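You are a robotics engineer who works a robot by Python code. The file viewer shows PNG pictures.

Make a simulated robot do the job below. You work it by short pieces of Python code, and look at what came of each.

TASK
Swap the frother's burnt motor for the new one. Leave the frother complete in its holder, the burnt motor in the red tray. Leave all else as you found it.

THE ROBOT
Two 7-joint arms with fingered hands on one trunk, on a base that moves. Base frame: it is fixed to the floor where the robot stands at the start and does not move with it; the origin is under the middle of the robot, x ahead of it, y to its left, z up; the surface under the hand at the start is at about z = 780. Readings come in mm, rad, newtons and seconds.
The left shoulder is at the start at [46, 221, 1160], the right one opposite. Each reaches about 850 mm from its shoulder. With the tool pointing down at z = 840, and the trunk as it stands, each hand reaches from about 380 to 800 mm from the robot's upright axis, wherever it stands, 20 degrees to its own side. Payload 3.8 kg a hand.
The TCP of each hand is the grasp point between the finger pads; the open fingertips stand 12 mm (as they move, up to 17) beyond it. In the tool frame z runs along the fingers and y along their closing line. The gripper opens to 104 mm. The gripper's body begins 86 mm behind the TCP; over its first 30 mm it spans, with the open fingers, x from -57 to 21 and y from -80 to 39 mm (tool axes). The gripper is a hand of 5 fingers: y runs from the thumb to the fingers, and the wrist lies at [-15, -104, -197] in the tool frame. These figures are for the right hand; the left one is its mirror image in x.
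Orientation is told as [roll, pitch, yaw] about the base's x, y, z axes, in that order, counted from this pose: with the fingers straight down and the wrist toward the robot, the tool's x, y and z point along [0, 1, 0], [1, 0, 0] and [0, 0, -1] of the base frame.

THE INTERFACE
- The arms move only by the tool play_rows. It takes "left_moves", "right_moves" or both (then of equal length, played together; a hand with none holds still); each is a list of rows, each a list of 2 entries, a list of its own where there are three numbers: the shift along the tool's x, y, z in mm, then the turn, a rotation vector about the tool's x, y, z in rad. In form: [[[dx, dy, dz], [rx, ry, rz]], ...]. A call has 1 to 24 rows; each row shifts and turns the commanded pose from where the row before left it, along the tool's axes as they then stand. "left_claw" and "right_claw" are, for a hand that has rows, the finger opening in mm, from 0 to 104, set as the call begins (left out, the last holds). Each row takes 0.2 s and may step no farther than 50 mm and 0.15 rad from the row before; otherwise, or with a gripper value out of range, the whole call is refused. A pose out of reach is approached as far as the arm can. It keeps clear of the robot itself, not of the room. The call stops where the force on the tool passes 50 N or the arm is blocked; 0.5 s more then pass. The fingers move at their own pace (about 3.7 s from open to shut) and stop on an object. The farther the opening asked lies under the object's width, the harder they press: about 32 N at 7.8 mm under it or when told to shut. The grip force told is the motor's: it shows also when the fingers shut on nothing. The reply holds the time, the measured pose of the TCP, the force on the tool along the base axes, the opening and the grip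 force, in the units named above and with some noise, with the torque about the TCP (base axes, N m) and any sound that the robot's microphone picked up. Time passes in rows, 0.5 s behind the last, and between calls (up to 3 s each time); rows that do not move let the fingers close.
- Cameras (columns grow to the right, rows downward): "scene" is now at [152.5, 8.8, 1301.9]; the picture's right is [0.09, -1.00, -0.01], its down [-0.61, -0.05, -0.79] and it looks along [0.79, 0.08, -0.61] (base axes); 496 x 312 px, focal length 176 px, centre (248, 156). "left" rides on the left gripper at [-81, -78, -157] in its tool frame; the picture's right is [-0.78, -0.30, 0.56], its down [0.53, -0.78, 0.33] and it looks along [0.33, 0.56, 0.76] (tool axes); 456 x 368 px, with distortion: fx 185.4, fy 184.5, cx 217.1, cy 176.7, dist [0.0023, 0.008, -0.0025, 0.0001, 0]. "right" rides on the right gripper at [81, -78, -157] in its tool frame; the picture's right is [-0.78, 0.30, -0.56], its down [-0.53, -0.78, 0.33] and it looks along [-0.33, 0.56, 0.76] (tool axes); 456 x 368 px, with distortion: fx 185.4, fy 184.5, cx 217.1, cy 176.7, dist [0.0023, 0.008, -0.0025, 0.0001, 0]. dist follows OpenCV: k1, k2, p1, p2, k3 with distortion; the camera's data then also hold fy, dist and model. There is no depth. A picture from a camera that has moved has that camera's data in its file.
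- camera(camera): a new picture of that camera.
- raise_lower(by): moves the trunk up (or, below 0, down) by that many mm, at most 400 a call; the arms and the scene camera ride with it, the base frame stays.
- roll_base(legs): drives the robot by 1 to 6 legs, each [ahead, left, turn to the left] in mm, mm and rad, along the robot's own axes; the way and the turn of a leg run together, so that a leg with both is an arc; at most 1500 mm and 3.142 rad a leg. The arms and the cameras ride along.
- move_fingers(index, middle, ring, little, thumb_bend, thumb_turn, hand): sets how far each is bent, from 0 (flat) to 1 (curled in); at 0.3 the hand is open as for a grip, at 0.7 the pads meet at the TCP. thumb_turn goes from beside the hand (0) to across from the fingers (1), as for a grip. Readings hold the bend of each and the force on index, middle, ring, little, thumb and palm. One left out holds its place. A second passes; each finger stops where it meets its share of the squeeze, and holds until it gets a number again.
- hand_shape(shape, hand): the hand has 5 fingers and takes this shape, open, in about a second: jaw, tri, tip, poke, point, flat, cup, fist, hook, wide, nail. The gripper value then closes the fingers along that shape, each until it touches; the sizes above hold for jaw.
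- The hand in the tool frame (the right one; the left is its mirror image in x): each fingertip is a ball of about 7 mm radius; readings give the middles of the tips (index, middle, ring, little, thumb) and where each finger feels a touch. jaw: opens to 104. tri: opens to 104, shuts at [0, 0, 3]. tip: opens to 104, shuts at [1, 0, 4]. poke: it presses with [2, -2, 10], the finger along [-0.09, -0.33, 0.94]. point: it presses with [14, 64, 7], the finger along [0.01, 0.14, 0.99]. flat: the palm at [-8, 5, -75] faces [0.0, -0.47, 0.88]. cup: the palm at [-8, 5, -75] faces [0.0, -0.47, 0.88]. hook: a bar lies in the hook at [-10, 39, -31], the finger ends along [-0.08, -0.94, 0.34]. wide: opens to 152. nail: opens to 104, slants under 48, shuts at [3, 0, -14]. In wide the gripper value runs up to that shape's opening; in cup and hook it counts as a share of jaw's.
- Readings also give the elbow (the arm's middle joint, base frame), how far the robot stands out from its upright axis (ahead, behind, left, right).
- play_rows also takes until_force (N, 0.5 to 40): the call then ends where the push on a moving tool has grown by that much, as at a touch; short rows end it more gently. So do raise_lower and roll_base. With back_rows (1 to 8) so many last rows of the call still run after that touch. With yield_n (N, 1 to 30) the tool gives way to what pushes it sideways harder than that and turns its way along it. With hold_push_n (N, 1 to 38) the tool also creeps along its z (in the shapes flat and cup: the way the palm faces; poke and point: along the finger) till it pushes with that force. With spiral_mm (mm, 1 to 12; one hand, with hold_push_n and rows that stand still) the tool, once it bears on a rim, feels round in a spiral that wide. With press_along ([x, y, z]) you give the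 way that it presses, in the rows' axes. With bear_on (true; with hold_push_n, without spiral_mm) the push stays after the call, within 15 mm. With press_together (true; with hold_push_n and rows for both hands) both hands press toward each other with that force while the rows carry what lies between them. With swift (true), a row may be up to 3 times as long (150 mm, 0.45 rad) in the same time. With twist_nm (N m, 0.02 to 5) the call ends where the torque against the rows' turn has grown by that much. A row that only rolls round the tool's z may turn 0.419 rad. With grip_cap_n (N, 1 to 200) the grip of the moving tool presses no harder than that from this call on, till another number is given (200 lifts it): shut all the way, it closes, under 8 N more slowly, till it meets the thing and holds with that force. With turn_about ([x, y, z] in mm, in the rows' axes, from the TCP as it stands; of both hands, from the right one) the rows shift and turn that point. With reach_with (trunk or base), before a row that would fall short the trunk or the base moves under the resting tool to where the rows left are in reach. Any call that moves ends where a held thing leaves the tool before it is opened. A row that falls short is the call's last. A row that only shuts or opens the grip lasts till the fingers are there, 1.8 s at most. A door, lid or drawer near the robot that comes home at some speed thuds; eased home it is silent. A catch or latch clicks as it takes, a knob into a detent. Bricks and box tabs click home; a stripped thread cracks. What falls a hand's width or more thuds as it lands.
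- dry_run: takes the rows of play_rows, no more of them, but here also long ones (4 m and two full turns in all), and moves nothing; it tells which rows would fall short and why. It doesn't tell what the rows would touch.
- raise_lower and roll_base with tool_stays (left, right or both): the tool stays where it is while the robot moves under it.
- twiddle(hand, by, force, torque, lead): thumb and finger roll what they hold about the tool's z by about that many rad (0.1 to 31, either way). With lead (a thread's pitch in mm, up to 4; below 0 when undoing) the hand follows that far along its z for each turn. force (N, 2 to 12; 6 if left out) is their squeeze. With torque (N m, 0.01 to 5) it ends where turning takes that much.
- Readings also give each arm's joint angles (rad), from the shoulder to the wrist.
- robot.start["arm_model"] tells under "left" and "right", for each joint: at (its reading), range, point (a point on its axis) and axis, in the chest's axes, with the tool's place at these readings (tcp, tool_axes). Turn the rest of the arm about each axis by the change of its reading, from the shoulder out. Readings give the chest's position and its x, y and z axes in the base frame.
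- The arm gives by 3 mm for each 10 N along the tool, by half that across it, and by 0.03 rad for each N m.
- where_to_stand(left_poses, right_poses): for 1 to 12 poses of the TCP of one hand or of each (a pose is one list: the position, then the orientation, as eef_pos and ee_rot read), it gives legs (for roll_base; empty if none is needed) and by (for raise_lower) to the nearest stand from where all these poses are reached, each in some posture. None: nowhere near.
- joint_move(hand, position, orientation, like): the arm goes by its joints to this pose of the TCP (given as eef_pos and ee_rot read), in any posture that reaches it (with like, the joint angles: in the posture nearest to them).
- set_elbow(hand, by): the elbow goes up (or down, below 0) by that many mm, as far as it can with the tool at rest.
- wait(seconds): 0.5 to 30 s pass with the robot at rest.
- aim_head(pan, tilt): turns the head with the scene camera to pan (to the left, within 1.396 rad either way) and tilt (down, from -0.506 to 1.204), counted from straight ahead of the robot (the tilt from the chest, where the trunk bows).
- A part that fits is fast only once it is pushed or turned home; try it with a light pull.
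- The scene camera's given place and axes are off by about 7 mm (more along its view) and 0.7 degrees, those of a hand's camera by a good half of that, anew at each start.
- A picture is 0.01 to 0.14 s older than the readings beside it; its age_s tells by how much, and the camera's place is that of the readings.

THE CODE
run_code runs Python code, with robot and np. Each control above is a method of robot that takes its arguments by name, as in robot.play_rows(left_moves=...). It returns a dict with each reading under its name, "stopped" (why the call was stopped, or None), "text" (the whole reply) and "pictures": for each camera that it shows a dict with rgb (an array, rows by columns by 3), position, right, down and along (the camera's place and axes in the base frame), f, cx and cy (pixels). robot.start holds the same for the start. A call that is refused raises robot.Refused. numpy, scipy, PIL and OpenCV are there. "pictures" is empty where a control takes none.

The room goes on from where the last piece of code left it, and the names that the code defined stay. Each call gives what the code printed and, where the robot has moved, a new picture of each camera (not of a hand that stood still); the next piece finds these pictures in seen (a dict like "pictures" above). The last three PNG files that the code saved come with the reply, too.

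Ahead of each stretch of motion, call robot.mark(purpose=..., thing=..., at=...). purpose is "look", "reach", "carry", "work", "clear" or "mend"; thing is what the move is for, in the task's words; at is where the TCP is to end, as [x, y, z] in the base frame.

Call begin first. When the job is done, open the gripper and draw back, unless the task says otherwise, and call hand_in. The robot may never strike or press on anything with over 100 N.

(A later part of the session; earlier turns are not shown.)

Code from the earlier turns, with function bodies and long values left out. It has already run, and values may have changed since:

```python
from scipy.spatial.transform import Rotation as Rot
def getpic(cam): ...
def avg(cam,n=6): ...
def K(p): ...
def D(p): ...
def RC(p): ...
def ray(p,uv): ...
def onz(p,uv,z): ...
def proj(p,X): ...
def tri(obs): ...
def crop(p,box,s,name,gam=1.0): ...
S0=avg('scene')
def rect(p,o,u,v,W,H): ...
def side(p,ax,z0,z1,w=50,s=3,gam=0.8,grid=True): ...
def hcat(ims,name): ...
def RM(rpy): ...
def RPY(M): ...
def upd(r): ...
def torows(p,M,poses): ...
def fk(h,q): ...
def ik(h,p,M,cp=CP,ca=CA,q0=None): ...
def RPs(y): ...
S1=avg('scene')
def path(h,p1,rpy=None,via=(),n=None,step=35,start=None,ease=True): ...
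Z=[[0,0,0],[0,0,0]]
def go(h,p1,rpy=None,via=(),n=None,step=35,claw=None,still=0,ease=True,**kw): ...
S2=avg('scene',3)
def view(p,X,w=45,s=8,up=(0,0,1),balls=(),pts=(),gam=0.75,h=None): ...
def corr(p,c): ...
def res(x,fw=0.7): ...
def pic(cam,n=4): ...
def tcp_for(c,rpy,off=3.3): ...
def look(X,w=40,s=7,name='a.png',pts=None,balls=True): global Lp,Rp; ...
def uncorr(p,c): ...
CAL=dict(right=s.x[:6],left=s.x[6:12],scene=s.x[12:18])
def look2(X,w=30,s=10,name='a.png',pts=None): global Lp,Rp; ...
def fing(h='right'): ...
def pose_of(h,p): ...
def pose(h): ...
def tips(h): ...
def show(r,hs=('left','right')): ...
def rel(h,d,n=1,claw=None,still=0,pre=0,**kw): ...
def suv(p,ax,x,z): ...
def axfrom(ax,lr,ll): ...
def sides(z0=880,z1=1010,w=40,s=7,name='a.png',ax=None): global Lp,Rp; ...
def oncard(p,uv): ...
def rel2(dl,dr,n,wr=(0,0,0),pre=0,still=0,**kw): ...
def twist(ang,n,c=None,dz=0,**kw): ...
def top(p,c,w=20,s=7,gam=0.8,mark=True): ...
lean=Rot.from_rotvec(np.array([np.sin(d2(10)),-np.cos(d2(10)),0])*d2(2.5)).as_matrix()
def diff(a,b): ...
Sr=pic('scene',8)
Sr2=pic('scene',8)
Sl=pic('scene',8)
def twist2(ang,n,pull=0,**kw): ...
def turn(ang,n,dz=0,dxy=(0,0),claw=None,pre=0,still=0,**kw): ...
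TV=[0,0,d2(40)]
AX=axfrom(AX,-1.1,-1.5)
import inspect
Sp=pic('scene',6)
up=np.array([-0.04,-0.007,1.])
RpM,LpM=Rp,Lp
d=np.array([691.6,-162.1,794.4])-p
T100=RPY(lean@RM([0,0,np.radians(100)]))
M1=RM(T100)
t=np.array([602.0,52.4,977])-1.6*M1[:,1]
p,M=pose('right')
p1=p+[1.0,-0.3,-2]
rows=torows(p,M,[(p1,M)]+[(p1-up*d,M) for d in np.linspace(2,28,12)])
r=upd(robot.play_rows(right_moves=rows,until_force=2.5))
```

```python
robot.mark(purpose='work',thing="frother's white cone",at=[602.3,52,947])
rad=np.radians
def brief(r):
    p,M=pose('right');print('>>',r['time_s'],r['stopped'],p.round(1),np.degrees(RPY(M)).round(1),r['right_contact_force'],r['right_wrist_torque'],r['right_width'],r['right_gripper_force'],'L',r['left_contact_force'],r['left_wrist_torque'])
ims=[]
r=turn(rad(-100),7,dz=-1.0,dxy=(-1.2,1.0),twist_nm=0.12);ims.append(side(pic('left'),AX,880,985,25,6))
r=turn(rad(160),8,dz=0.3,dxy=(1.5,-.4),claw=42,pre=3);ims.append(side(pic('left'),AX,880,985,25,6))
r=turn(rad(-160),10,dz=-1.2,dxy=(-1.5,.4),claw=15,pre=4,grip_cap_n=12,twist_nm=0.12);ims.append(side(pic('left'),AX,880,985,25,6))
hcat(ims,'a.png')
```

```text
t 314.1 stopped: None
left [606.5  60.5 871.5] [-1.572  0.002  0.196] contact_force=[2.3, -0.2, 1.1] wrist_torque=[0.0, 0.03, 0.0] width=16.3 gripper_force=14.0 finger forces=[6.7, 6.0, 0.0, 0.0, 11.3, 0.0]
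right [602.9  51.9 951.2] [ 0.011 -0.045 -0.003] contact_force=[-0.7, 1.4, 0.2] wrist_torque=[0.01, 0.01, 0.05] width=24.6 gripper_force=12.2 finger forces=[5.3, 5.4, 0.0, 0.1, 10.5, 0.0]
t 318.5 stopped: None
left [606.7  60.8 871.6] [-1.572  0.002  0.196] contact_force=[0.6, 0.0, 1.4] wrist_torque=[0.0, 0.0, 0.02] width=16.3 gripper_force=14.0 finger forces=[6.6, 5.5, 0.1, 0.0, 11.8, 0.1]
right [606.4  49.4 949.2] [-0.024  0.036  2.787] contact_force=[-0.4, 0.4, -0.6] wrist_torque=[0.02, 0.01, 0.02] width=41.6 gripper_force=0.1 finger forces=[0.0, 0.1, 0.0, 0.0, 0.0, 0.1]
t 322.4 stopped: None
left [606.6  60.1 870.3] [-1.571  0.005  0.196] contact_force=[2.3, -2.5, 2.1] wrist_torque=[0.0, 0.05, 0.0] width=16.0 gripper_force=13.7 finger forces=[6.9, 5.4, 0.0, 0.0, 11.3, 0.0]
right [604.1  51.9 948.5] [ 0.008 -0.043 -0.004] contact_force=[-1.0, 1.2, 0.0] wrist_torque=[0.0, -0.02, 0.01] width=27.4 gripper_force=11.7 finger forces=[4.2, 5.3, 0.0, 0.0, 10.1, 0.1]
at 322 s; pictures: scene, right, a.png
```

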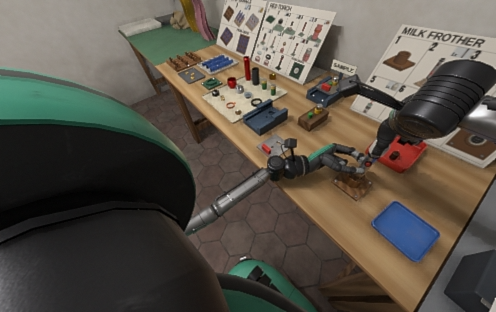

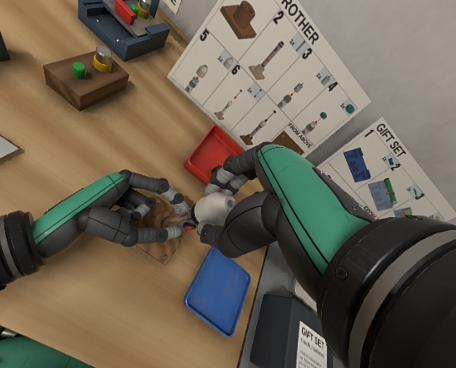

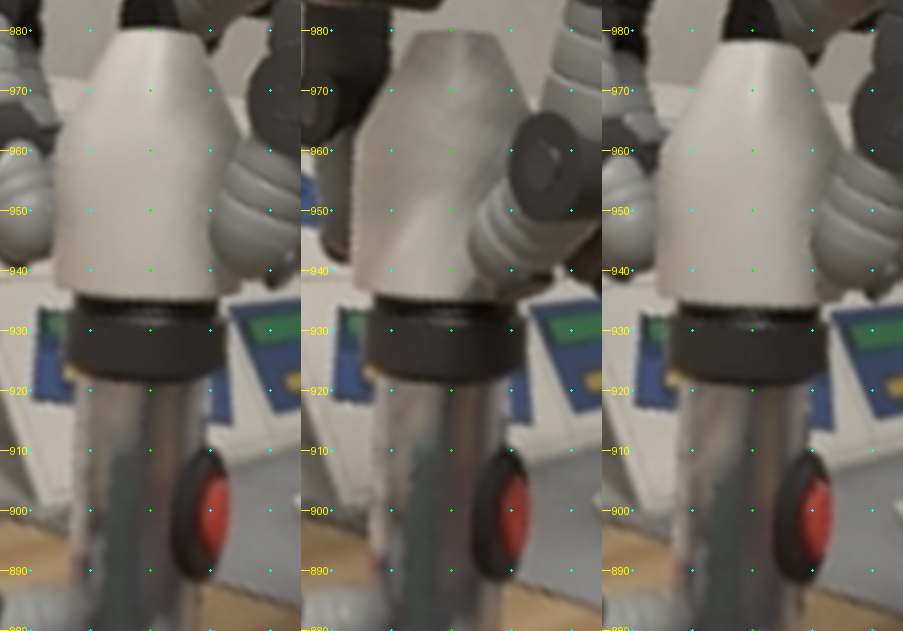

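```python
def gap():
    L=pic('left',6);im=side(L,AX,910,950,5,10,grid=False,gam=1);a=np.array(im).astype(float).mean((1,2))
    dark=np.median(a[200:250]);hi=np.median(a[60:120]);lo=np.median(a[320:370])
    i=np.where(a[:250]>(dark+hi)/2)[0];i=i[i<200].max();j=250+np.where(a[250:]>(dark+lo)/2)[0].min()
    return (j-i)/10,side(L,AX,880,985,25,6)
import io,contextlib
def quiet(f,*a,**k):
    with contextlib.redirect_stdout(io.StringIO()) as s: r=f(*a,**k)
    for l in s.getvalue().split('\n'):
        if l.startswith('  |'):print(l)
    brief(r);return r
g,im=gap();print('band',g);ims=[im]
for k in range(4):
    r=quiet(turn,rad(160),8,dz=0.4,dxy=(0.5,0.3) if k==0 else (1.0,-0.2),claw=42,pre=3)
    r=quiet(turn,rad(-160),10,dz=-0.9,dxy=(-1.0,.2),claw=15,pre=4,grip_cap_n=12,twist_nm=0.12)
    g,im=gap();print('band',g);ims.append(im)
    if r['stopped']:break
hcat(ims,'a.png')
```

```text
band 14.0
>> 325.9 None [604.2  50.6 949.4] [ -1.6   2.1 159.8] [0.2, -0.5, -0.4] [-0.02, -0.03, -0.03] 42.8 0.1 L [0.3, 0.1, 0.6] [-0.02, 0.08, 0.01]
>> 329.9 None [603.8  50.6 948. ] [ 0.4 -2.6 -0.1] [2.2, 0.4, 1.3] [0.02, -0.03, 0.05] 24.2 12.1 L [-0.1, -0.4, -0.2] [0.02, -0.03, -0.05]
band 13.2
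>> 333.4 None [602.5  51.5 946.2] [ -1.5   1.9 160.3] [0.4, -0.1, -0.7] [-0.02, -0.02, 0.0] 41.9 0.1 L [1.3, -0.1, -0.1] [-0.05, 0.0, 0.01]
>> 337.3 None [604.   52.9 946.1] [ 0.5 -2.7 -0.3] [0.3, 0.6, 1.5] [0.0, -0.07, 0.03] 25.0 12.0 L [0.7, -0.8, -0.2] [0.01, 0.03, -0.04]
band 12.5
>> 340.8 None [605.1  51.2 946.1] [ -1.5   1.9 159.9] [0.5, -0.1, 0.0] [-0.02, -0.01, 0.0] 42.3 0.0 L [-0.5, 0.4, -1.0] [0.04, 0.06, 0.0]
>> 344.6 None [604.6  50.9 945.6] [ 0.8 -2.7  0.3] [2.0, 1.2, -0.5] [0.01, -0.01, 0.02] 24.0 12.1 L [-0.9, -1.8, 1.0] [-0.01, -0.02, -0.01]
band 11.8
>> 348.3 None [603.8  51.8 945.8] [ -1.4   1.9 160. ] [0.5, 0.9, 0.5] [-0.02, 0.05, -0.02] 42.3 0.0 L [1.0, 1.1, 1.0] [-0.01, 0.01, -0.04]
>> 352.2 None [603.6  51.2 944.2] [ 0.8 -2.3 -0. ] [0.4, -0.7, 0.1] [-0.01, 0.01, 0.02] 23.0 12.5 L [-0.5, 1.6, -1.0] [0.01, -0.03, -0.02]
band 10.9
at 352 s; pictures: scene, right, a.png
```

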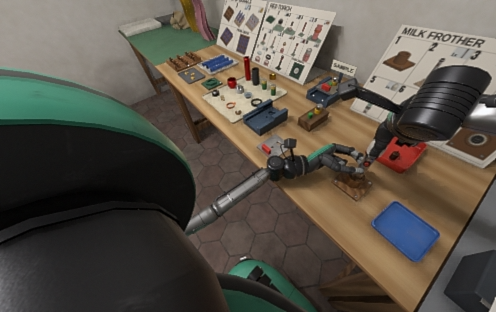

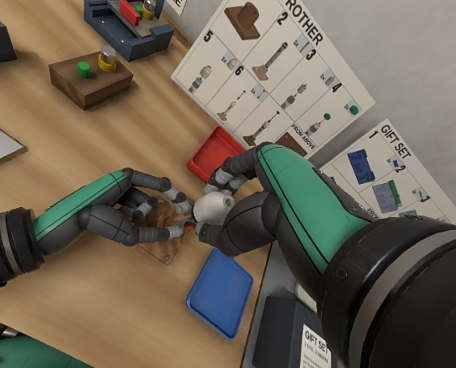

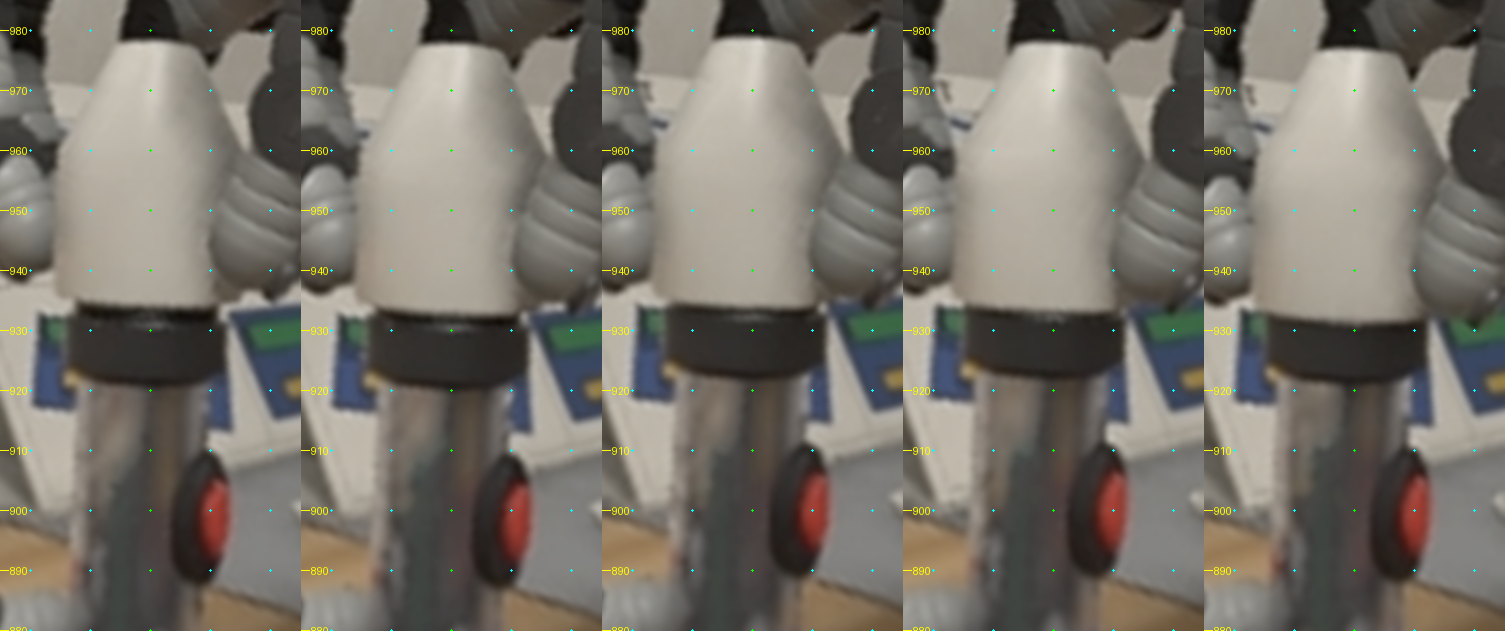

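```python
ims=[]
for k in range(2):
    r=quiet(turn,rad(160),8,dz=2.2 if k==0 else 0.6,dxy=(0.7,0.3) if k==0 else (1.0,-0.2),claw=42,pre=3)
    r=quiet(turn,rad(-160),14,dz=-0.7,dxy=(-1.0,.2),claw=15,pre=4,grip_cap_n=18,twist_nm=0.1)
    g,im=gap();print('band',g);ims.append(im)
    if r['stopped']:break
hcat(ims,'a.png')
```

```text
>> 355.9 None [602.6  52.5 946.7] [ -1.4   1.8 159.9] [-0.3, 0.5, -1.0] [-0.01, -0.02, 0.02] 41.3 0.0 L [0.9, 1.0, 0.1] [0.02, -0.04, 0.01]
>> 360.4 None [604.1  53.5 946.9] [ 0.5 -2.6  0.1] [1.3, 0.5, -0.1] [0.0, -0.01, 0.02] 24.1 17.8 L [-0.2, -0.5, 1.8] [-0.01, -0.03, -0.03]
band 10.4
>> 364.7 None [603.3  51.7 948.3] [ -1.5   2.1 159.9] [0.8, -0.3, 0.6] [-0.01, 0.01, -0.02] 42.6 0.0 L [1.0, 0.4, 1.5] [-0.03, 0.02, -0.01]
  | stopped in row 9 (right hand): the torque grew by the amount asked; the commanded pose is now the measured one
>> 367.7 stopped in row 9 (right hand): the torque grew by the amount asked; the commanded pose is now the measured one [603.   51.9 948. ] [ -2.4   0.8 114.1] [1.5, -1.5, 0.8] [0.01, -0.01, 0.08] 24.0 17.5 L [0.1, 3.6, 0.6] [0.01, 0.02, -0.06]
band 9.6
at 368 s; pictures: scene, right, left, a.png
```

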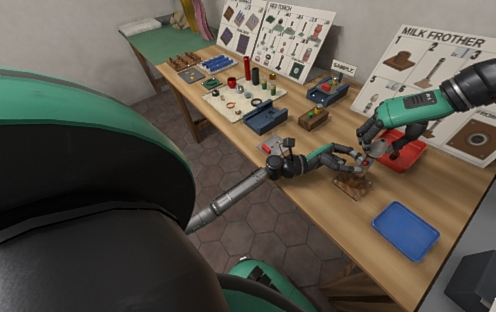

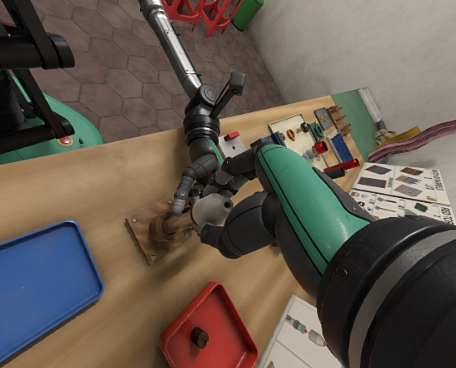

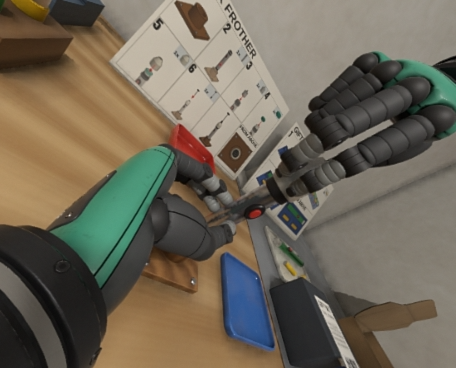

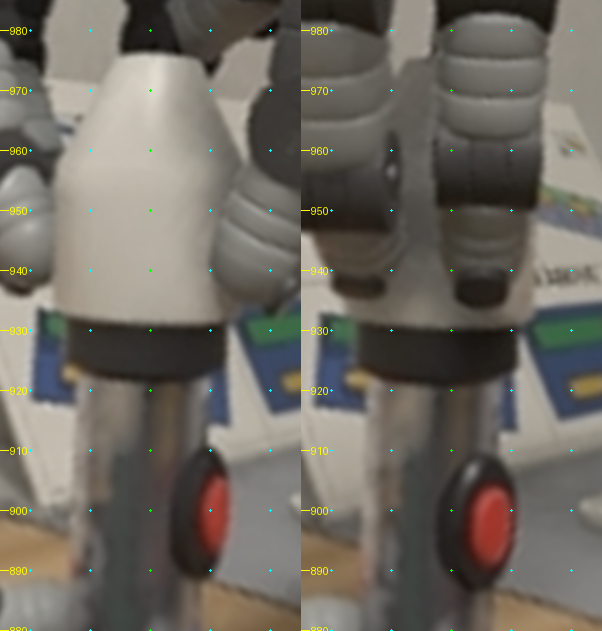

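```python
r=rel2([-2.6,-0.3,0],[-0.6,0.2,0],3,still=3,left_claw=7,right_claw=14,grip_cap_n=30);fing();fing('left')
g,im=gap();ims=[im]
r=turn(rad(-40),10,dxy=(-0.5,0.1),twist_nm=0.16);fing();fing('left')
g,im=gap();print(g);ims.append(im)
hcat(ims,'a.png')
```

```text
t 369.3 stopped: None
left [606.2  64.4 871.3] [-1.569  0.003  0.197] contact_force=[1.4, 3.8, 1.2] mean force=[1.01, 4.26, 1.36] wrist_torque=[0.02, -0.02, -0.02] width=16.8 gripper_force=5.1 finger forces=[2.7, 2.8, 0.0, 0.0, 4.3, 0.0]
right [603.2  51.7 948.2] [-0.041  0.012  1.991] contact_force=[2.8, -1.1, 2.4] mean force=[3.15, -1.38, 1.61] wrist_torque=[0.01, -0.04, 0.05] width=19.9 gripper_force=25.7 finger forces=[12.3, 13.0, 0.0, 0.0, 26.6, 0.0]
right tips [[9.7, 16.7, 4.8], [-8.1, 17.9, 3.4], [-0.1, -20.2, 3.4]] touch [[8.3, 13.6, 3.5], [-6.0, 13.9, 2.4], None, None, [-0.2, -15.1, 3.2]]
left tips [[-8.9, 15.0, 3.9], [8.1, 15.1, 4.3], [0.0, -16.4, 1.9]] touch [[-9.4, 8.7, 6.6], [7.7, 9.9, 6.1], None, None, [0.1, -11.2, 6.9]]
t 373.2 stopped: None
left [606.1  64.6 871.2] [-1.569  0.002  0.197] contact_force=[1.3, 4.3, 0.4] wrist_torque=[-0.03, 0.0, -0.04] width=18.2 gripper_force=5.5 finger forces=[2.3, 2.4, 0.1, 0.0, 4.6, 0.1]
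right [602.4  52.6 948.2] [-0.04  -0.013  1.306] contact_force=[3.2, -1.7, 0.0] wrist_torque=[0.01, -0.05, 0.19] width=19.7 gripper_force=24.2 finger forces=[12.2, 12.0, 0.0, 0.1, 24.4, 0.1]
right tips [[8.9, 17.2, 3.8], [-9.0, 18.0, 2.8], [-0.9, -20.7, 2.4]] touch [[6.6, 12.7, 3.8], [-8.4, 13.8, 3.0], None, None, [-1.2, -15.6, 3.3]]
left tips [[-8.9, 15.0, 3.9], [9.4, 13.5, 3.0], [0.5, -14.6, 1.7]] touch [[-9.1, 9.2, 6.5], [9.3, 9.1, 5.1], None, None, [0.1, -9.4, 5.5]]
10.2
at 373 s; pictures: scene, right, a.png
```

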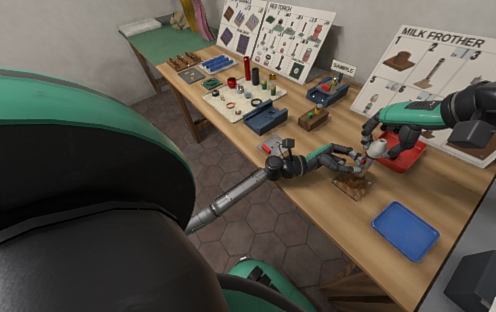

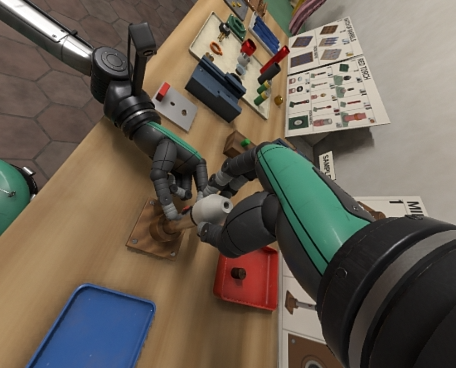

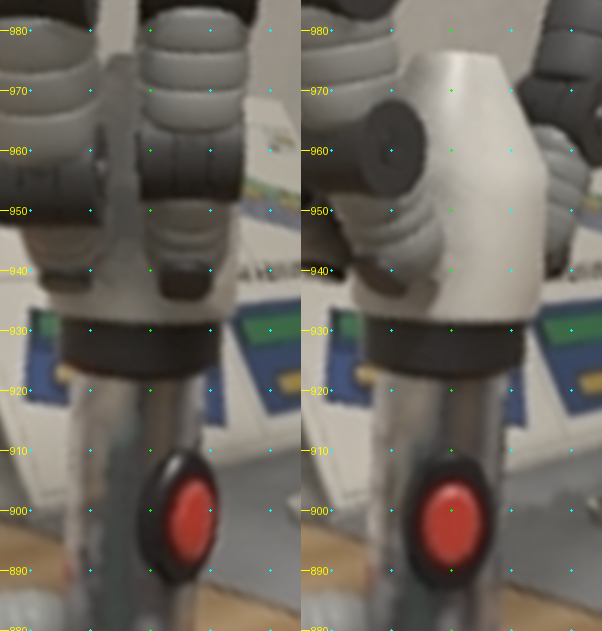

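```python
robot.mark(purpose='mend',thing="frother's handle",at=[606.5,56.3,872])
ax=-pose('right')[1][:,2]
r=rel2([2.2,-7.8,0.7],[1.2,-0.3,0],9,wr=ax*rad(75),pre=2,left_claw=32);fing();fing('left')
Lp=pic('left');Rp=pic('right')
b=tips('left')[[0,1,4]];print(b)
hcat([view(Lp,[607,53,872],35,7,balls=b,pts=[[607-0.04*d,52.8,872+d] for d in(-20,-10,0,10,20)]),view(Rp,[607,53,872],35,7,balls=b,pts=[[607-0.04*d,52.8,872+d] for d in(-20,-10,0,10,20)]),gap()[1]],'a.png')
```

```text
t 377.9 stopped: None
left [605.8  54.4 871.7] [-1.569  0.003  0.197] contact_force=[-0.4, 0.2, 0.1] wrist_torque=[0.04, 0.01, -0.01] width=32.6 gripper_force=0.1 finger forces=[0.0, 0.0, 0.1, 0.1, 0.0, 0.0]
right [602.8  52.6 947.7] [-0.02   0.034  2.601] contact_force=[1.1, -0.4, 3.2] wrist_torque=[-0.01, 0.0, -0.01] width=20.4 gripper_force=25.6 finger forces=[13.4, 15.0, 0.0, 0.0, 26.8, 0.1]
right tips [[6.7, 18.0, 4.3], [-10.4, 17.5, 2.6], [-0.4, -19.7, 2.7]] touch [[6.1, 13.5, 4.6], [-8.8, 14.4, 4.4], None, None, [-0.5, -16.5, 2.3]]
left tips [[-9.0, 23.3, 4.7], [9.2, 23.6, 2.8], [0.0, -24.1, 3.7]] touch None
[[629.558  54.356 880.628]
 [629.414  56.303 862.431]
 [582.843  46.091 871.789]]
at 378 s; pictures: scene, right, left, a.png
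```

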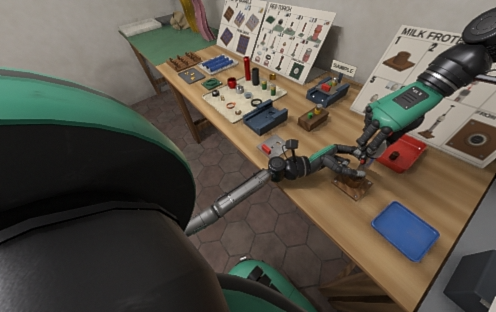

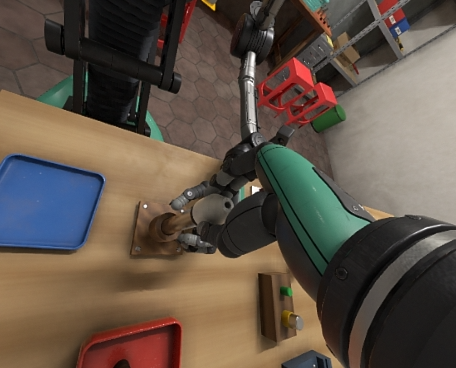

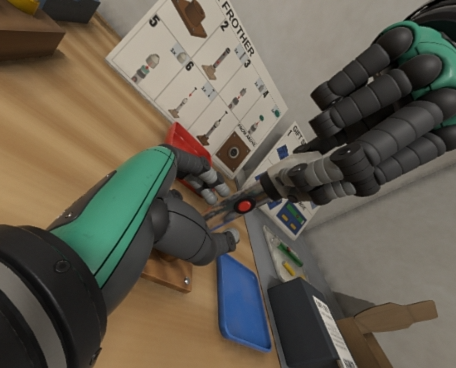

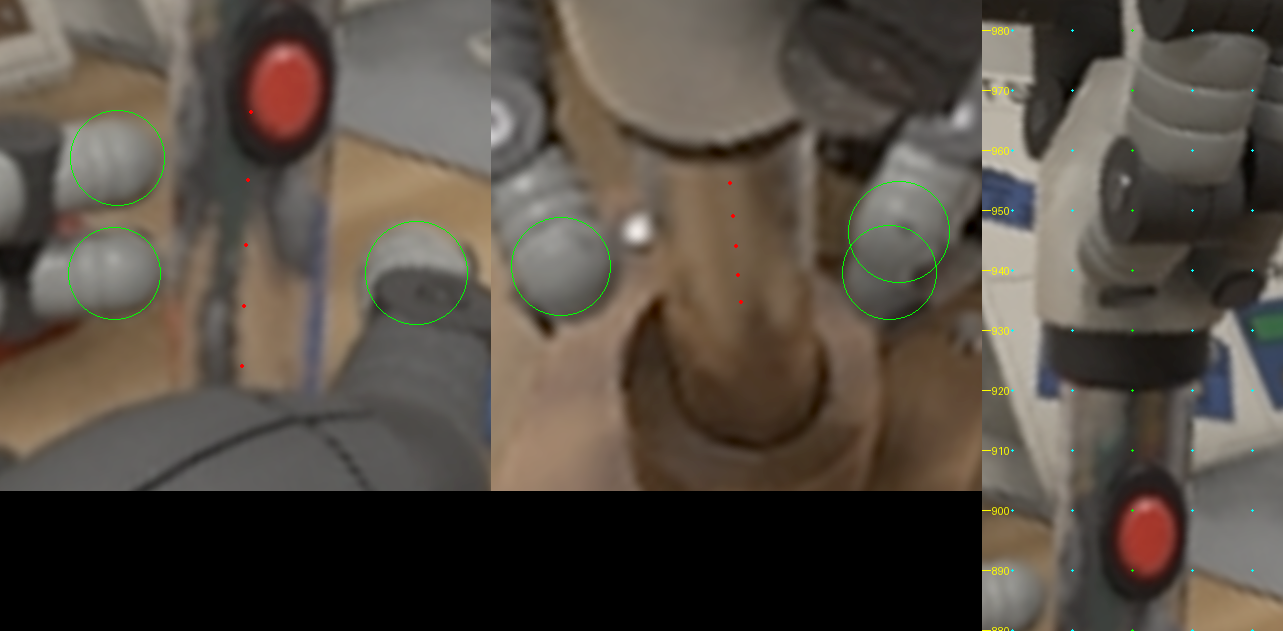

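```python
robot.mark(purpose='work',thing="frother's white cone",at=[602,52.5,947.5])
r=rel('left',[0,0.5,0],1,claw=7,still=4,grip_cap_n=26);fing('left')
p,M=pose('right');angs=list(np.linspace(12,50,4))+list(np.linspace(54,114,16))
ps=[(p+np.array([-2.2,0.2,0])*min(1,a/60)+np.array([-0.5,0,0])*a/114,M@Rot.from_rotvec([0,0,rad(a)]).as_matrix()) for a in angs]
r=upd(robot.play_rows(right_moves=torows(p,M,ps),twist_nm=0.27));show(r);fing();fing('left')
g,im=gap();print(g);hcat([im],'a.png')
```

```text
t 379.9 stopped: None
left [605.3  54.3 873. ] [-1.572  0.     0.198] contact_force=[-0.9, -1.8, 1.8] mean force=[-0.91, -2.53, 1.21] wrist_torque=[0.0, -0.07, 0.08] width=18.3 gripper_force=26.2 finger forces=[11.0, 11.0, 0.0, 0.0, 23.1, 0.1]
right [602.6  52.7 947.7] [-0.021  0.034  2.601] contact_force=[1.6, 1.0, 2.4] mean force=[1.48, 0.89, 2.62] wrist_torque=[0.03, -0.03, -0.02] width=20.4 gripper_force=25.8 finger forces=[13.4, 15.8, 0.0, 0.1, 26.7, 0.0]
left tips [[-8.6, 15.2, 3.2], [8.7, 16.9, 2.9], [0.7, -15.1, 2.2]] touch [[-8.5, 11.8, 1.8], [9.5, 11.7, 1.3], None, None, [0.1, -9.8, 1.1]]
t 384.5 stopped: stopped in row 15 (right hand): the torque grew by the amount asked; the commanded pose is now the measured one
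left [605.5  53.8 874. ] [-1.571  0.     0.184] contact_force=[-0.6, -1.3, 1.9] wrist_torque=[-0.02, -0.03, -0.18] width=18.0 gripper_force=26.2 finger forces=[12.2, 12.2, 0.0, 0.0, 23.1, 0.0]
right [603.5  53.3 947.8] [-0.034 -0.033  1.06 ] contact_force=[3.0, 0.4, 0.9] wrist_torque=[-0.05, -0.04, 0.32] width=20.3 gripper_force=25.4 finger forces=[15.5, 12.8, 0.0, 0.1, 25.4, 0.0]
  | stopped in row 15 (right hand): the torque grew by the amount asked; the commanded pose is now the measured one
right tips [[10.2, 17.0, 4.0], [-8.9, 18.2, 3.6], [0.6, -19.6, 3.2]] touch [[7.2, 13.5, 3.8], [-7.7, 14.1, 2.6], None, None, [1.0, -16.4, 2.9]]
left tips [[-7.9, 15.6, 4.4], [10.2, 17.0, 2.5], [1.9, -13.9, 1.6]] touch [[-8.2, 11.9, 3.1], [9.4, 13.5, 2.2], None, None, [1.1, -8.6, 0.5]]
10.3
at 384 s; pictures: scene, right, left, a.png
```

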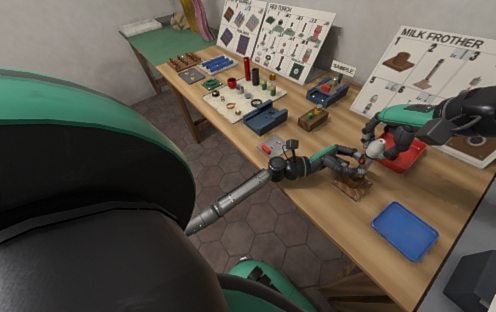

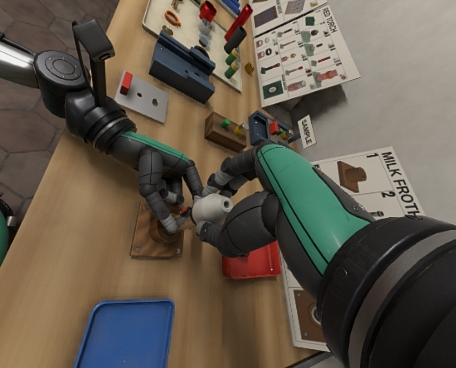

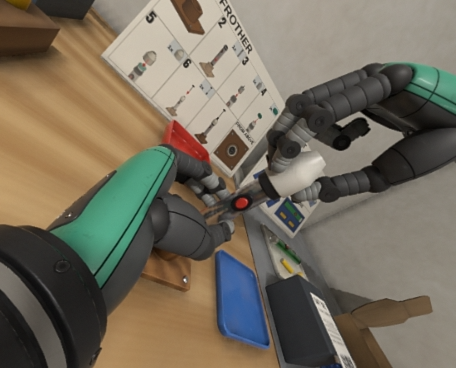

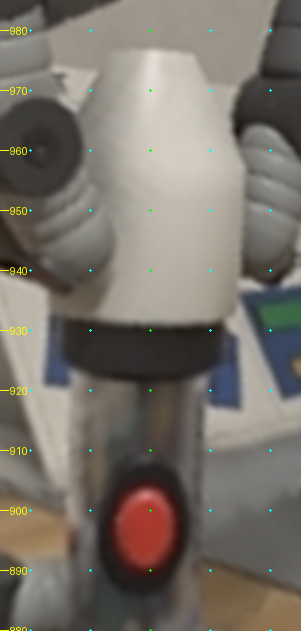

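```python
robot.mark(purpose='work',thing="frother",at=[610,53,948])
p,M=pose('right');M1=RM([0,0,RPY(M)[2]+rad(4)]);w=Rot.from_matrix(M1@M.T).as_rotvec()
r=rel2([4.5,1.5,0],[6.8,0,0.3],4,wr=w,pre=4,still=2,left_claw=34);fing()
g,im=gap();print(g);hcat([im],'a.png')
```

```text
t 388.4 stopped: None
left [610.9  56.6 872.6] [-1.571  0.002  0.189] contact_force=[-0.1, -0.8, -0.5] mean force=[-0.03, 0.03, 0.04] wrist_torque=[0.0, -0.03, 0.02] width=35.1 gripper_force=0.1 finger forces=[0.0, 0.0, 0.0, 0.0, 0.0, 0.1]
right [608.9  53.  947.3] [ 0.006 -0.001  1.124] contact_force=[0.0, 0.1, 0.2] mean force=[0.2, 0.09, -0.2] wrist_torque=[-0.02, -0.06, -0.01] width=20.3 gripper_force=26.6 finger forces=[12.8, 13.8, 0.0, 0.1, 25.0, 0.0]
right tips [[8.6, 17.3, 4.3], [-8.9, 17.1, 2.6], [0.6, -19.6, 3.2]] touch [[7.0, 12.4, 4.1], [-6.9, 14.2, 2.7], None, None, [-0.5, -15.8, 3.1]]
10.1
at 388 s; pictures: scene, right, left, a.png
```

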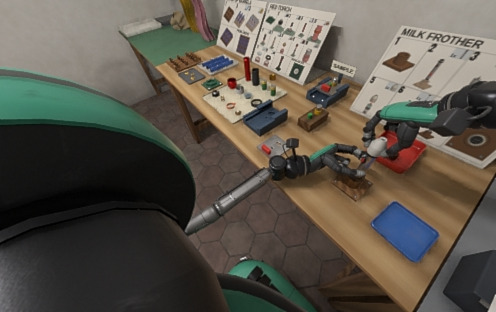

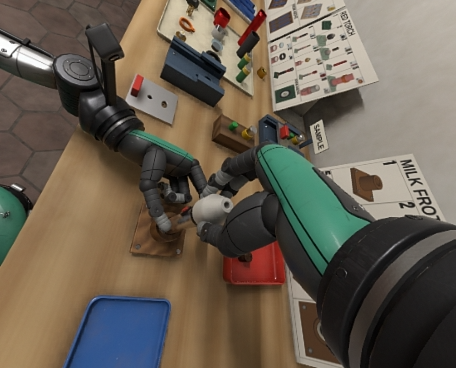

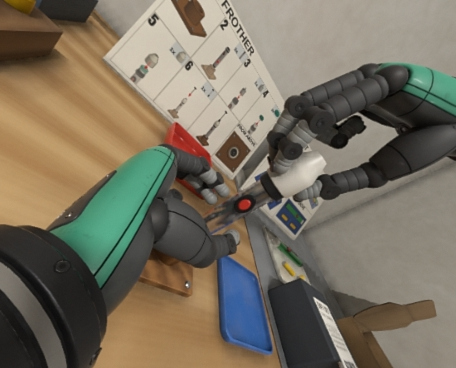

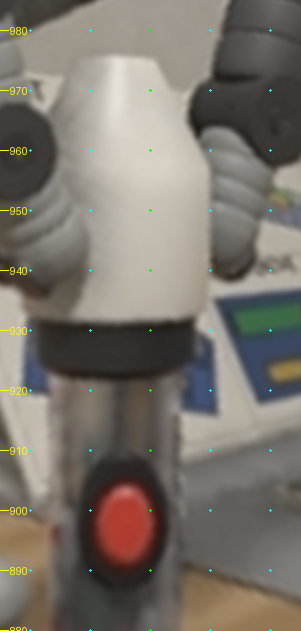

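```python
r=turn(rad(40),5,dxy=(0.8,0),twist_nm=0.1)
AX=np.array([610.,53.]);g,im=gap();print(g);hcat([im],'a.png')
```

```text
t 389.9 stopped: None
left [610.7  56.5 872.6] [-1.571  0.002  0.189] contact_force=[0.9, 0.5, -0.3] wrist_torque=[0.01, 0.0, 0.0] width=35.1 gripper_force=0.0 finger forces=[0.0, 0.0, 0.1, 0.0, 0.1, 0.1]
right [608.1  53.  949.2] [ 0.001 -0.002  1.825] contact_force=[0.0, 0.5, 0.0] wrist_torque=[-0.01, -0.01, 0.01] width=20.3 gripper_force=26.2 finger forces=[12.6, 13.6, 0.0, 0.1, 24.8, 0.0]
9.8
at 390 s; pictures: scene, right, a.png
```

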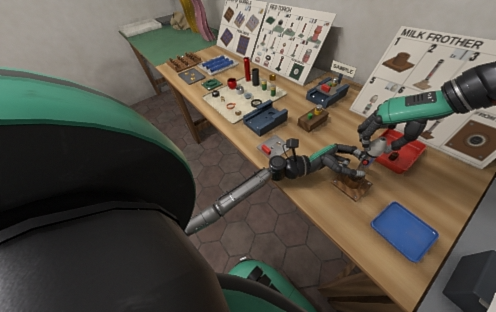

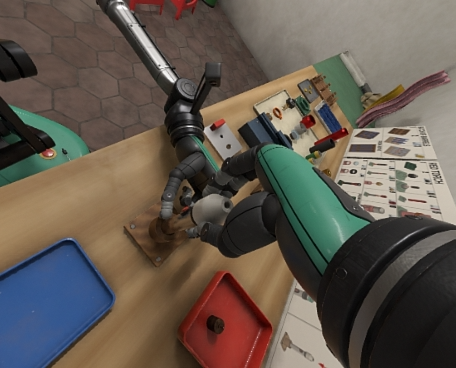

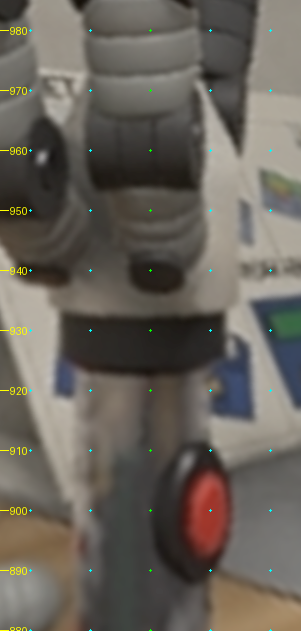

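```python
crop(S0,(0,0,496,312),2.6,'a.png');crop(Sr,(0,0,496,312),2.6,'b.png',0.8);crop(Sr2,(0,0,496,312),2.6,'c.png',0.8)
for p in (S0,S1,S2,Sr,Sr2,Sl):print(np.round(p['position']),np.round(p['along'],2))
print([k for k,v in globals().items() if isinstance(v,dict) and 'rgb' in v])
print(r['text'])
```

```text
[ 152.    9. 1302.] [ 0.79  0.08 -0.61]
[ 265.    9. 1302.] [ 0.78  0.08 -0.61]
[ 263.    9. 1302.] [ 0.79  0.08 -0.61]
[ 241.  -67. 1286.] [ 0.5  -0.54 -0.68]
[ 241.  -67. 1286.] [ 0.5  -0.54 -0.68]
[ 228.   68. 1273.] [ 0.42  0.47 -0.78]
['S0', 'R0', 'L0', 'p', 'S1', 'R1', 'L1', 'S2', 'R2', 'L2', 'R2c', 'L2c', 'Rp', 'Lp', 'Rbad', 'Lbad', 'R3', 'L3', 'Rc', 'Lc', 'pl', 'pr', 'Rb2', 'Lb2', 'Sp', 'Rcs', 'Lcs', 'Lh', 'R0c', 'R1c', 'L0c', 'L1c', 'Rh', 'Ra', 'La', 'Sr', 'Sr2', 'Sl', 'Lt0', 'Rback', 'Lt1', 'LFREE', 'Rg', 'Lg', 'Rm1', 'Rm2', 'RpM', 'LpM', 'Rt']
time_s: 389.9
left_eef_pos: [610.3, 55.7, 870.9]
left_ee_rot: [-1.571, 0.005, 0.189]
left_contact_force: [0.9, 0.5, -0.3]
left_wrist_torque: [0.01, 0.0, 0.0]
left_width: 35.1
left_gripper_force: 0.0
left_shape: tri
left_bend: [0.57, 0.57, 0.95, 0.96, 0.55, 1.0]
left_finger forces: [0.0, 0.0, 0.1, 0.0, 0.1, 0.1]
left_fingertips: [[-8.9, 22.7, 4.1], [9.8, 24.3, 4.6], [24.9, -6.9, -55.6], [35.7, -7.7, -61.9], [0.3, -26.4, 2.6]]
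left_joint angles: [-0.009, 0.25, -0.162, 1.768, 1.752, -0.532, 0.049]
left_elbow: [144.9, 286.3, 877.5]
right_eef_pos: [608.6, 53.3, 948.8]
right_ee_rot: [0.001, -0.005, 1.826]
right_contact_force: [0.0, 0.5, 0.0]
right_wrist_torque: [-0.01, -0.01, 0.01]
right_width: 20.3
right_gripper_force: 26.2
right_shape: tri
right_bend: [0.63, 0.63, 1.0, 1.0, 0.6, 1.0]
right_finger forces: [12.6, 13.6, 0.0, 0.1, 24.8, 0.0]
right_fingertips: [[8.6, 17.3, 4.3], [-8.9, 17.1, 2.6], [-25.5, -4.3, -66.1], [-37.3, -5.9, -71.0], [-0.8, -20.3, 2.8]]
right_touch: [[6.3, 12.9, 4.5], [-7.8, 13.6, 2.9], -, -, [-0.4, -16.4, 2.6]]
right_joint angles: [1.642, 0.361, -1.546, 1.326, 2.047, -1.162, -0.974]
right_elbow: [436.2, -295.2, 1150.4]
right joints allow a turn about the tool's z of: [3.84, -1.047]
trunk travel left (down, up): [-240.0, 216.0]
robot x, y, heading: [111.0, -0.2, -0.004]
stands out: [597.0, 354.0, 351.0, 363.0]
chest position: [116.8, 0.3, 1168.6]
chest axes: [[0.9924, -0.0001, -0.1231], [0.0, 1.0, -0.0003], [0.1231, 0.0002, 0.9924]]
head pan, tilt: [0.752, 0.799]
at 390 s; pictures: a.png, b.png, c.png
```

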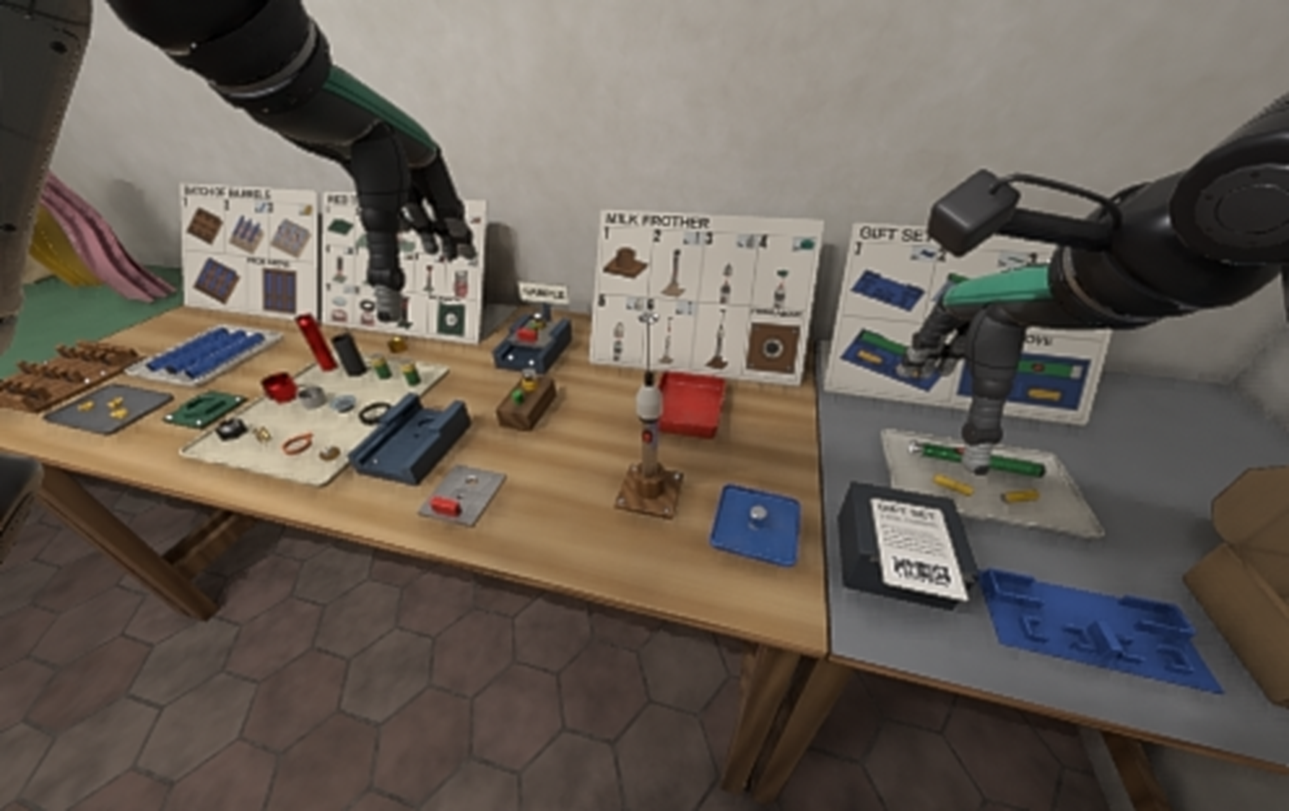

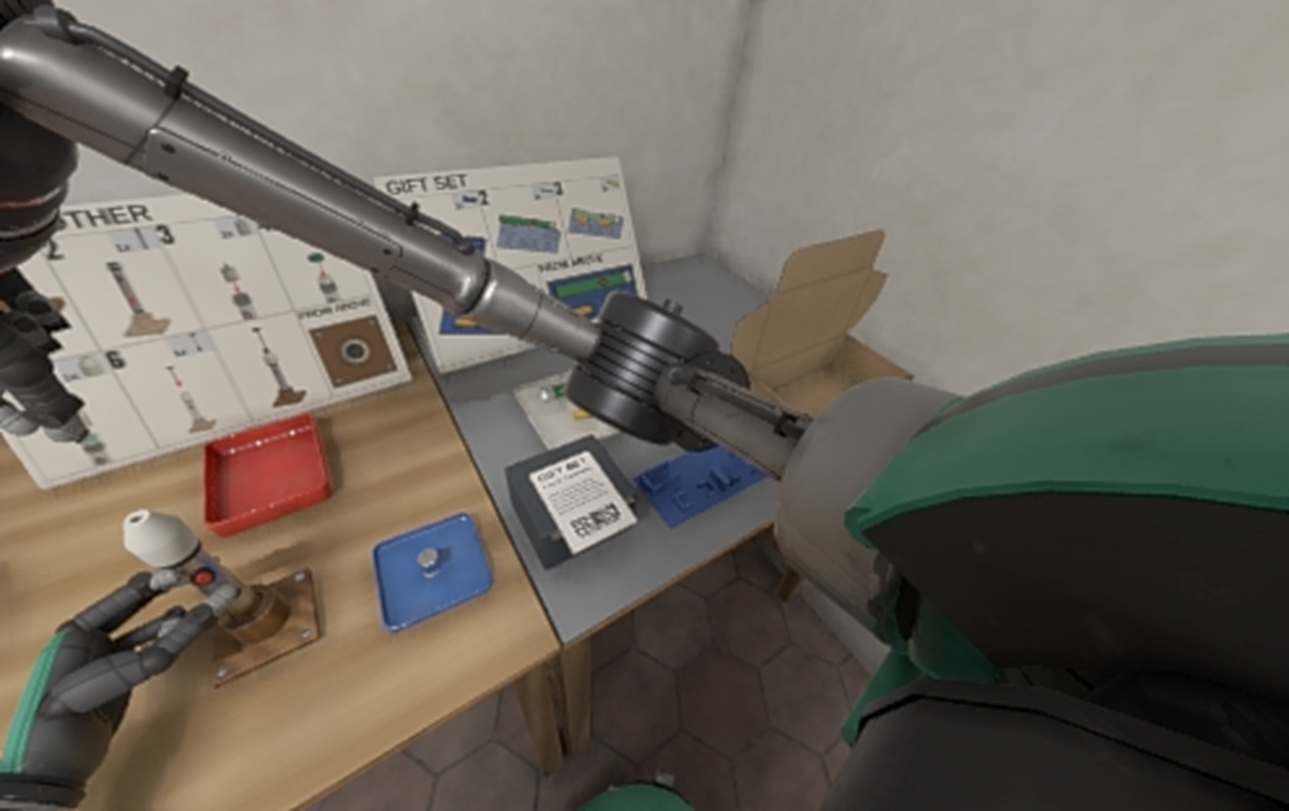

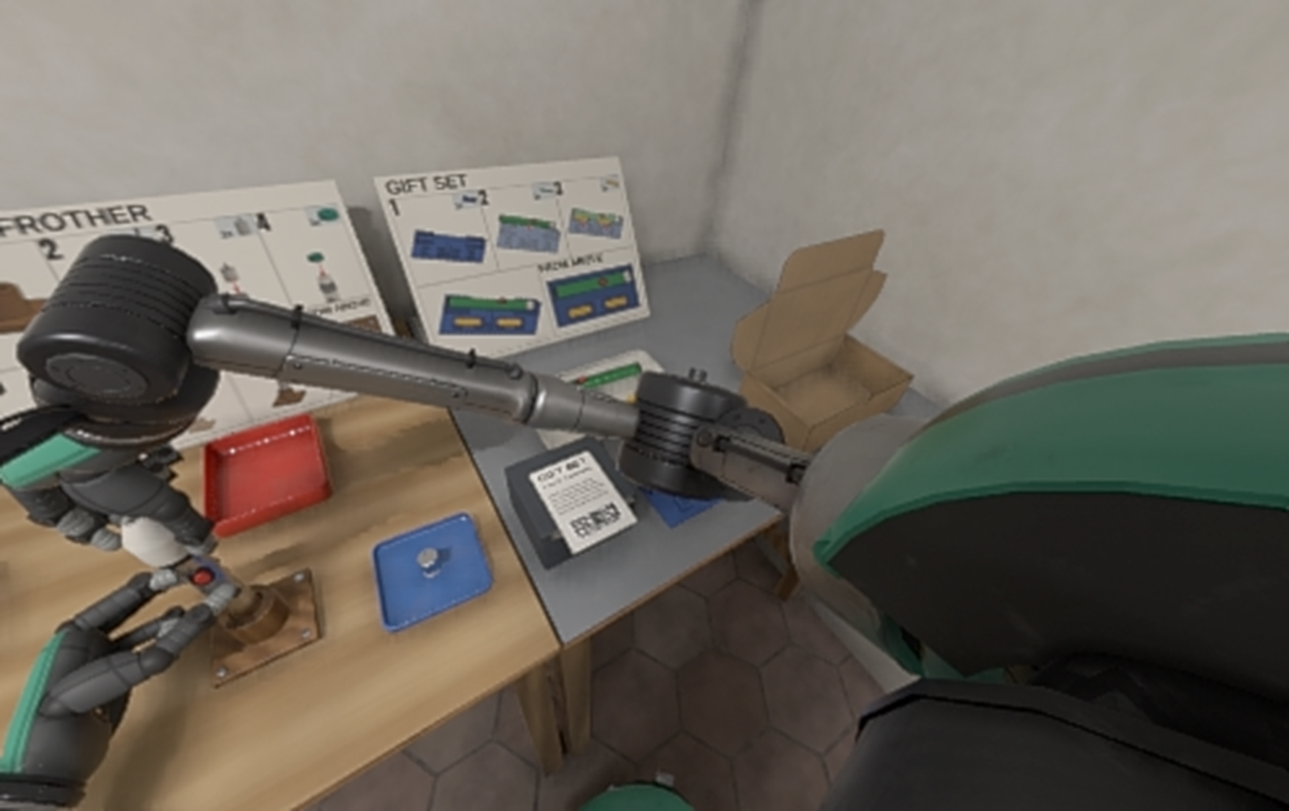

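```python
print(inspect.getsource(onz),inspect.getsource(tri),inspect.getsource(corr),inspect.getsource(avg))
s=2.6
S0c=corr(S0,CAL['scene'])
def U(x,y):return (x/s,y/s)
for n,(x,y) in dict(fcardBL=(40,488),fcardBR=(412,380),gcardBL=(440,373),gcardBR=(650,318),corner=(708,254),wallR=(945,408),edge=(562,645),edgeR=(780,520)).items():
    print(n,np.round(onz(Sr,U(x,y),780)))
print('fcardTR',tri([(Sr,U(337,181)),(S0c,U(824,220))]))
print('gcardTL',tri([(Sr,U(375,178)),(S0c,U(854,223))]))
print('fcardTL',tri([(Sp,(1005/2.5,61/2.5)),(S0c,U(601,210))]))
for n,(x,y) in dict(wall1=(575,318),wall2=(1130,372),wall3=(820,343),wall4=(170,305),tcardBR=(478,343),edge0=(830,655),edge1=(20,440)).items():
    print(n,np.round(onz(S0c,U(x,y),780)))
```

```text
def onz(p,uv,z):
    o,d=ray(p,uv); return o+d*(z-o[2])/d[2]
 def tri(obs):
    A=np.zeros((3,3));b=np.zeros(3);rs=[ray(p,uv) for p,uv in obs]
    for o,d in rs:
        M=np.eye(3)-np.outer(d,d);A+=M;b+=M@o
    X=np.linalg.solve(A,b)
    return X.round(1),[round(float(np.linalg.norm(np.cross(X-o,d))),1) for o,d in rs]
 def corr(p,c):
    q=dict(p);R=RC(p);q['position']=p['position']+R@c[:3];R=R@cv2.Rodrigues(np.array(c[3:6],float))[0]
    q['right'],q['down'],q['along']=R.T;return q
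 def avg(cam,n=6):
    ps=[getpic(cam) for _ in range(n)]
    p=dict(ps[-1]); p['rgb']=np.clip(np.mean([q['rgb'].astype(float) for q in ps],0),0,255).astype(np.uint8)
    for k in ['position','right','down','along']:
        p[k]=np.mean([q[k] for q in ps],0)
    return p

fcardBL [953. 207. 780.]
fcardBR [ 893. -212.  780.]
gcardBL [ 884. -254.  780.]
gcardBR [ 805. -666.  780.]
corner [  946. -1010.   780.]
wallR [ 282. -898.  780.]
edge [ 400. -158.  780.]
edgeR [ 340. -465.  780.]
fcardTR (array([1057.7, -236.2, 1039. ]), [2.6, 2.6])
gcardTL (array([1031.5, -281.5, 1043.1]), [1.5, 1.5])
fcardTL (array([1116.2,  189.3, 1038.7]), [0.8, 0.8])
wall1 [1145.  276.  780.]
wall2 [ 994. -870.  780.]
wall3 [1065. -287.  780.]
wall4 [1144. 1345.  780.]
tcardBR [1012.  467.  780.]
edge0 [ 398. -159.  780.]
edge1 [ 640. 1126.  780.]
at 390 s; pictures: none, as the robot has not moved
```

```python
print('lid',tri([(LpM,(1088/2.5,755/2.5)),(Sr2,U(793,250))]),tri([(LpM,(1097/2.5,793/2.5)),(Sr2,U(882,230))]))
T=[640,-580,1130];rp=[0,0,rad(-40)]
robot.mark(purpose='look',thing="frother's whisk",at=T)
p,M=pose('right');p1=p+[0,0,45]
rows=[[[0,0,1.5],[0,0,0]]]+[Z]*2+torows(p+[0,0,-1.5],M,[(p+[0,0,15],M),(p1,M)])+path('right',T,rp,via=[p1+[0,0,70],[640,-250,1130]],n=19,start=(p1,M),ease=False)
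print(robot.dry_run(right_moves=rows)['text'])
print(max(np.linalg.norm(x[0]) for x in rows),max(np.linalg.norm(x[1]) for x in rows))
```

```text
lid (array([ 517.3, -617.8, 1048.1]), [0.9, 0.9]) (array([ 485.2, -808.8, 1048. ]), [1.1, 1.1])
every row is in reach
right fingertips at the last pose, as now bent (base frame): [[658.0, -584.0, 1126.0], [647.0, -597.0, 1127.0], [620.0, -596.0, 1195.0], [611.0, -604.0, 1201.0], [624.0, -567.0, 1127.0]]
35.12996134181873 0.13278365661391917
at 390 s; pictures: scene
```

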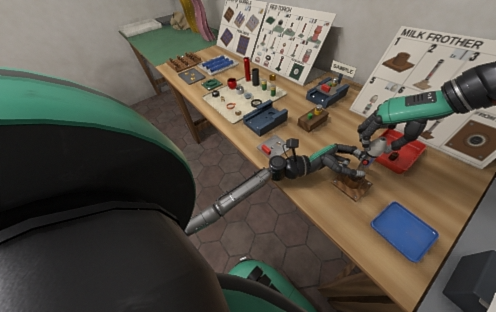

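```python
r=upd(robot.play_rows(right_moves=rows,right_claw=42));show(r);print(r['right_elbow'],r['right_joint angles'])
r=upd(robot.aim_head(pan=-0.2,tilt=0.6))
Rk1=pic('right',8);Sk1=pic('scene',8)
crop(Rk1,(0,0,456,368),3,'a.png',0.8);crop(Sk1,(0,0,496,312),2.8,'b.png',0.8)
```

```text
t 395.4 stopped: None
left [610.7  56.6 872.6] [-1.571  0.002  0.189] contact_force=[-0.4, 0.8, -0.4] wrist_torque=[0.01, -0.03, 0.01] width=35.1 gripper_force=0.0 finger forces=[0.0, 0.0, 0.1, 0.1, 0.0, 0.0]
right [ 638.5 -579.3 1130.3] [-0.001  0.003 -0.705] contact_force=[-0.5, 0.6, -0.6] wrist_torque=[0.0, 0.02, 0.03] width=41.4 gripper_force=0.1 finger forces=[0.1, 0.0, 0.0, 0.0, 0.0, 0.0]
[246.9, -495.6, 1208.4] [2.168, 1.328, -1.665, 1.34, 1.189, -1.449, 0.663]
at 397 s; pictures: scene, right, a.png, b.png
```

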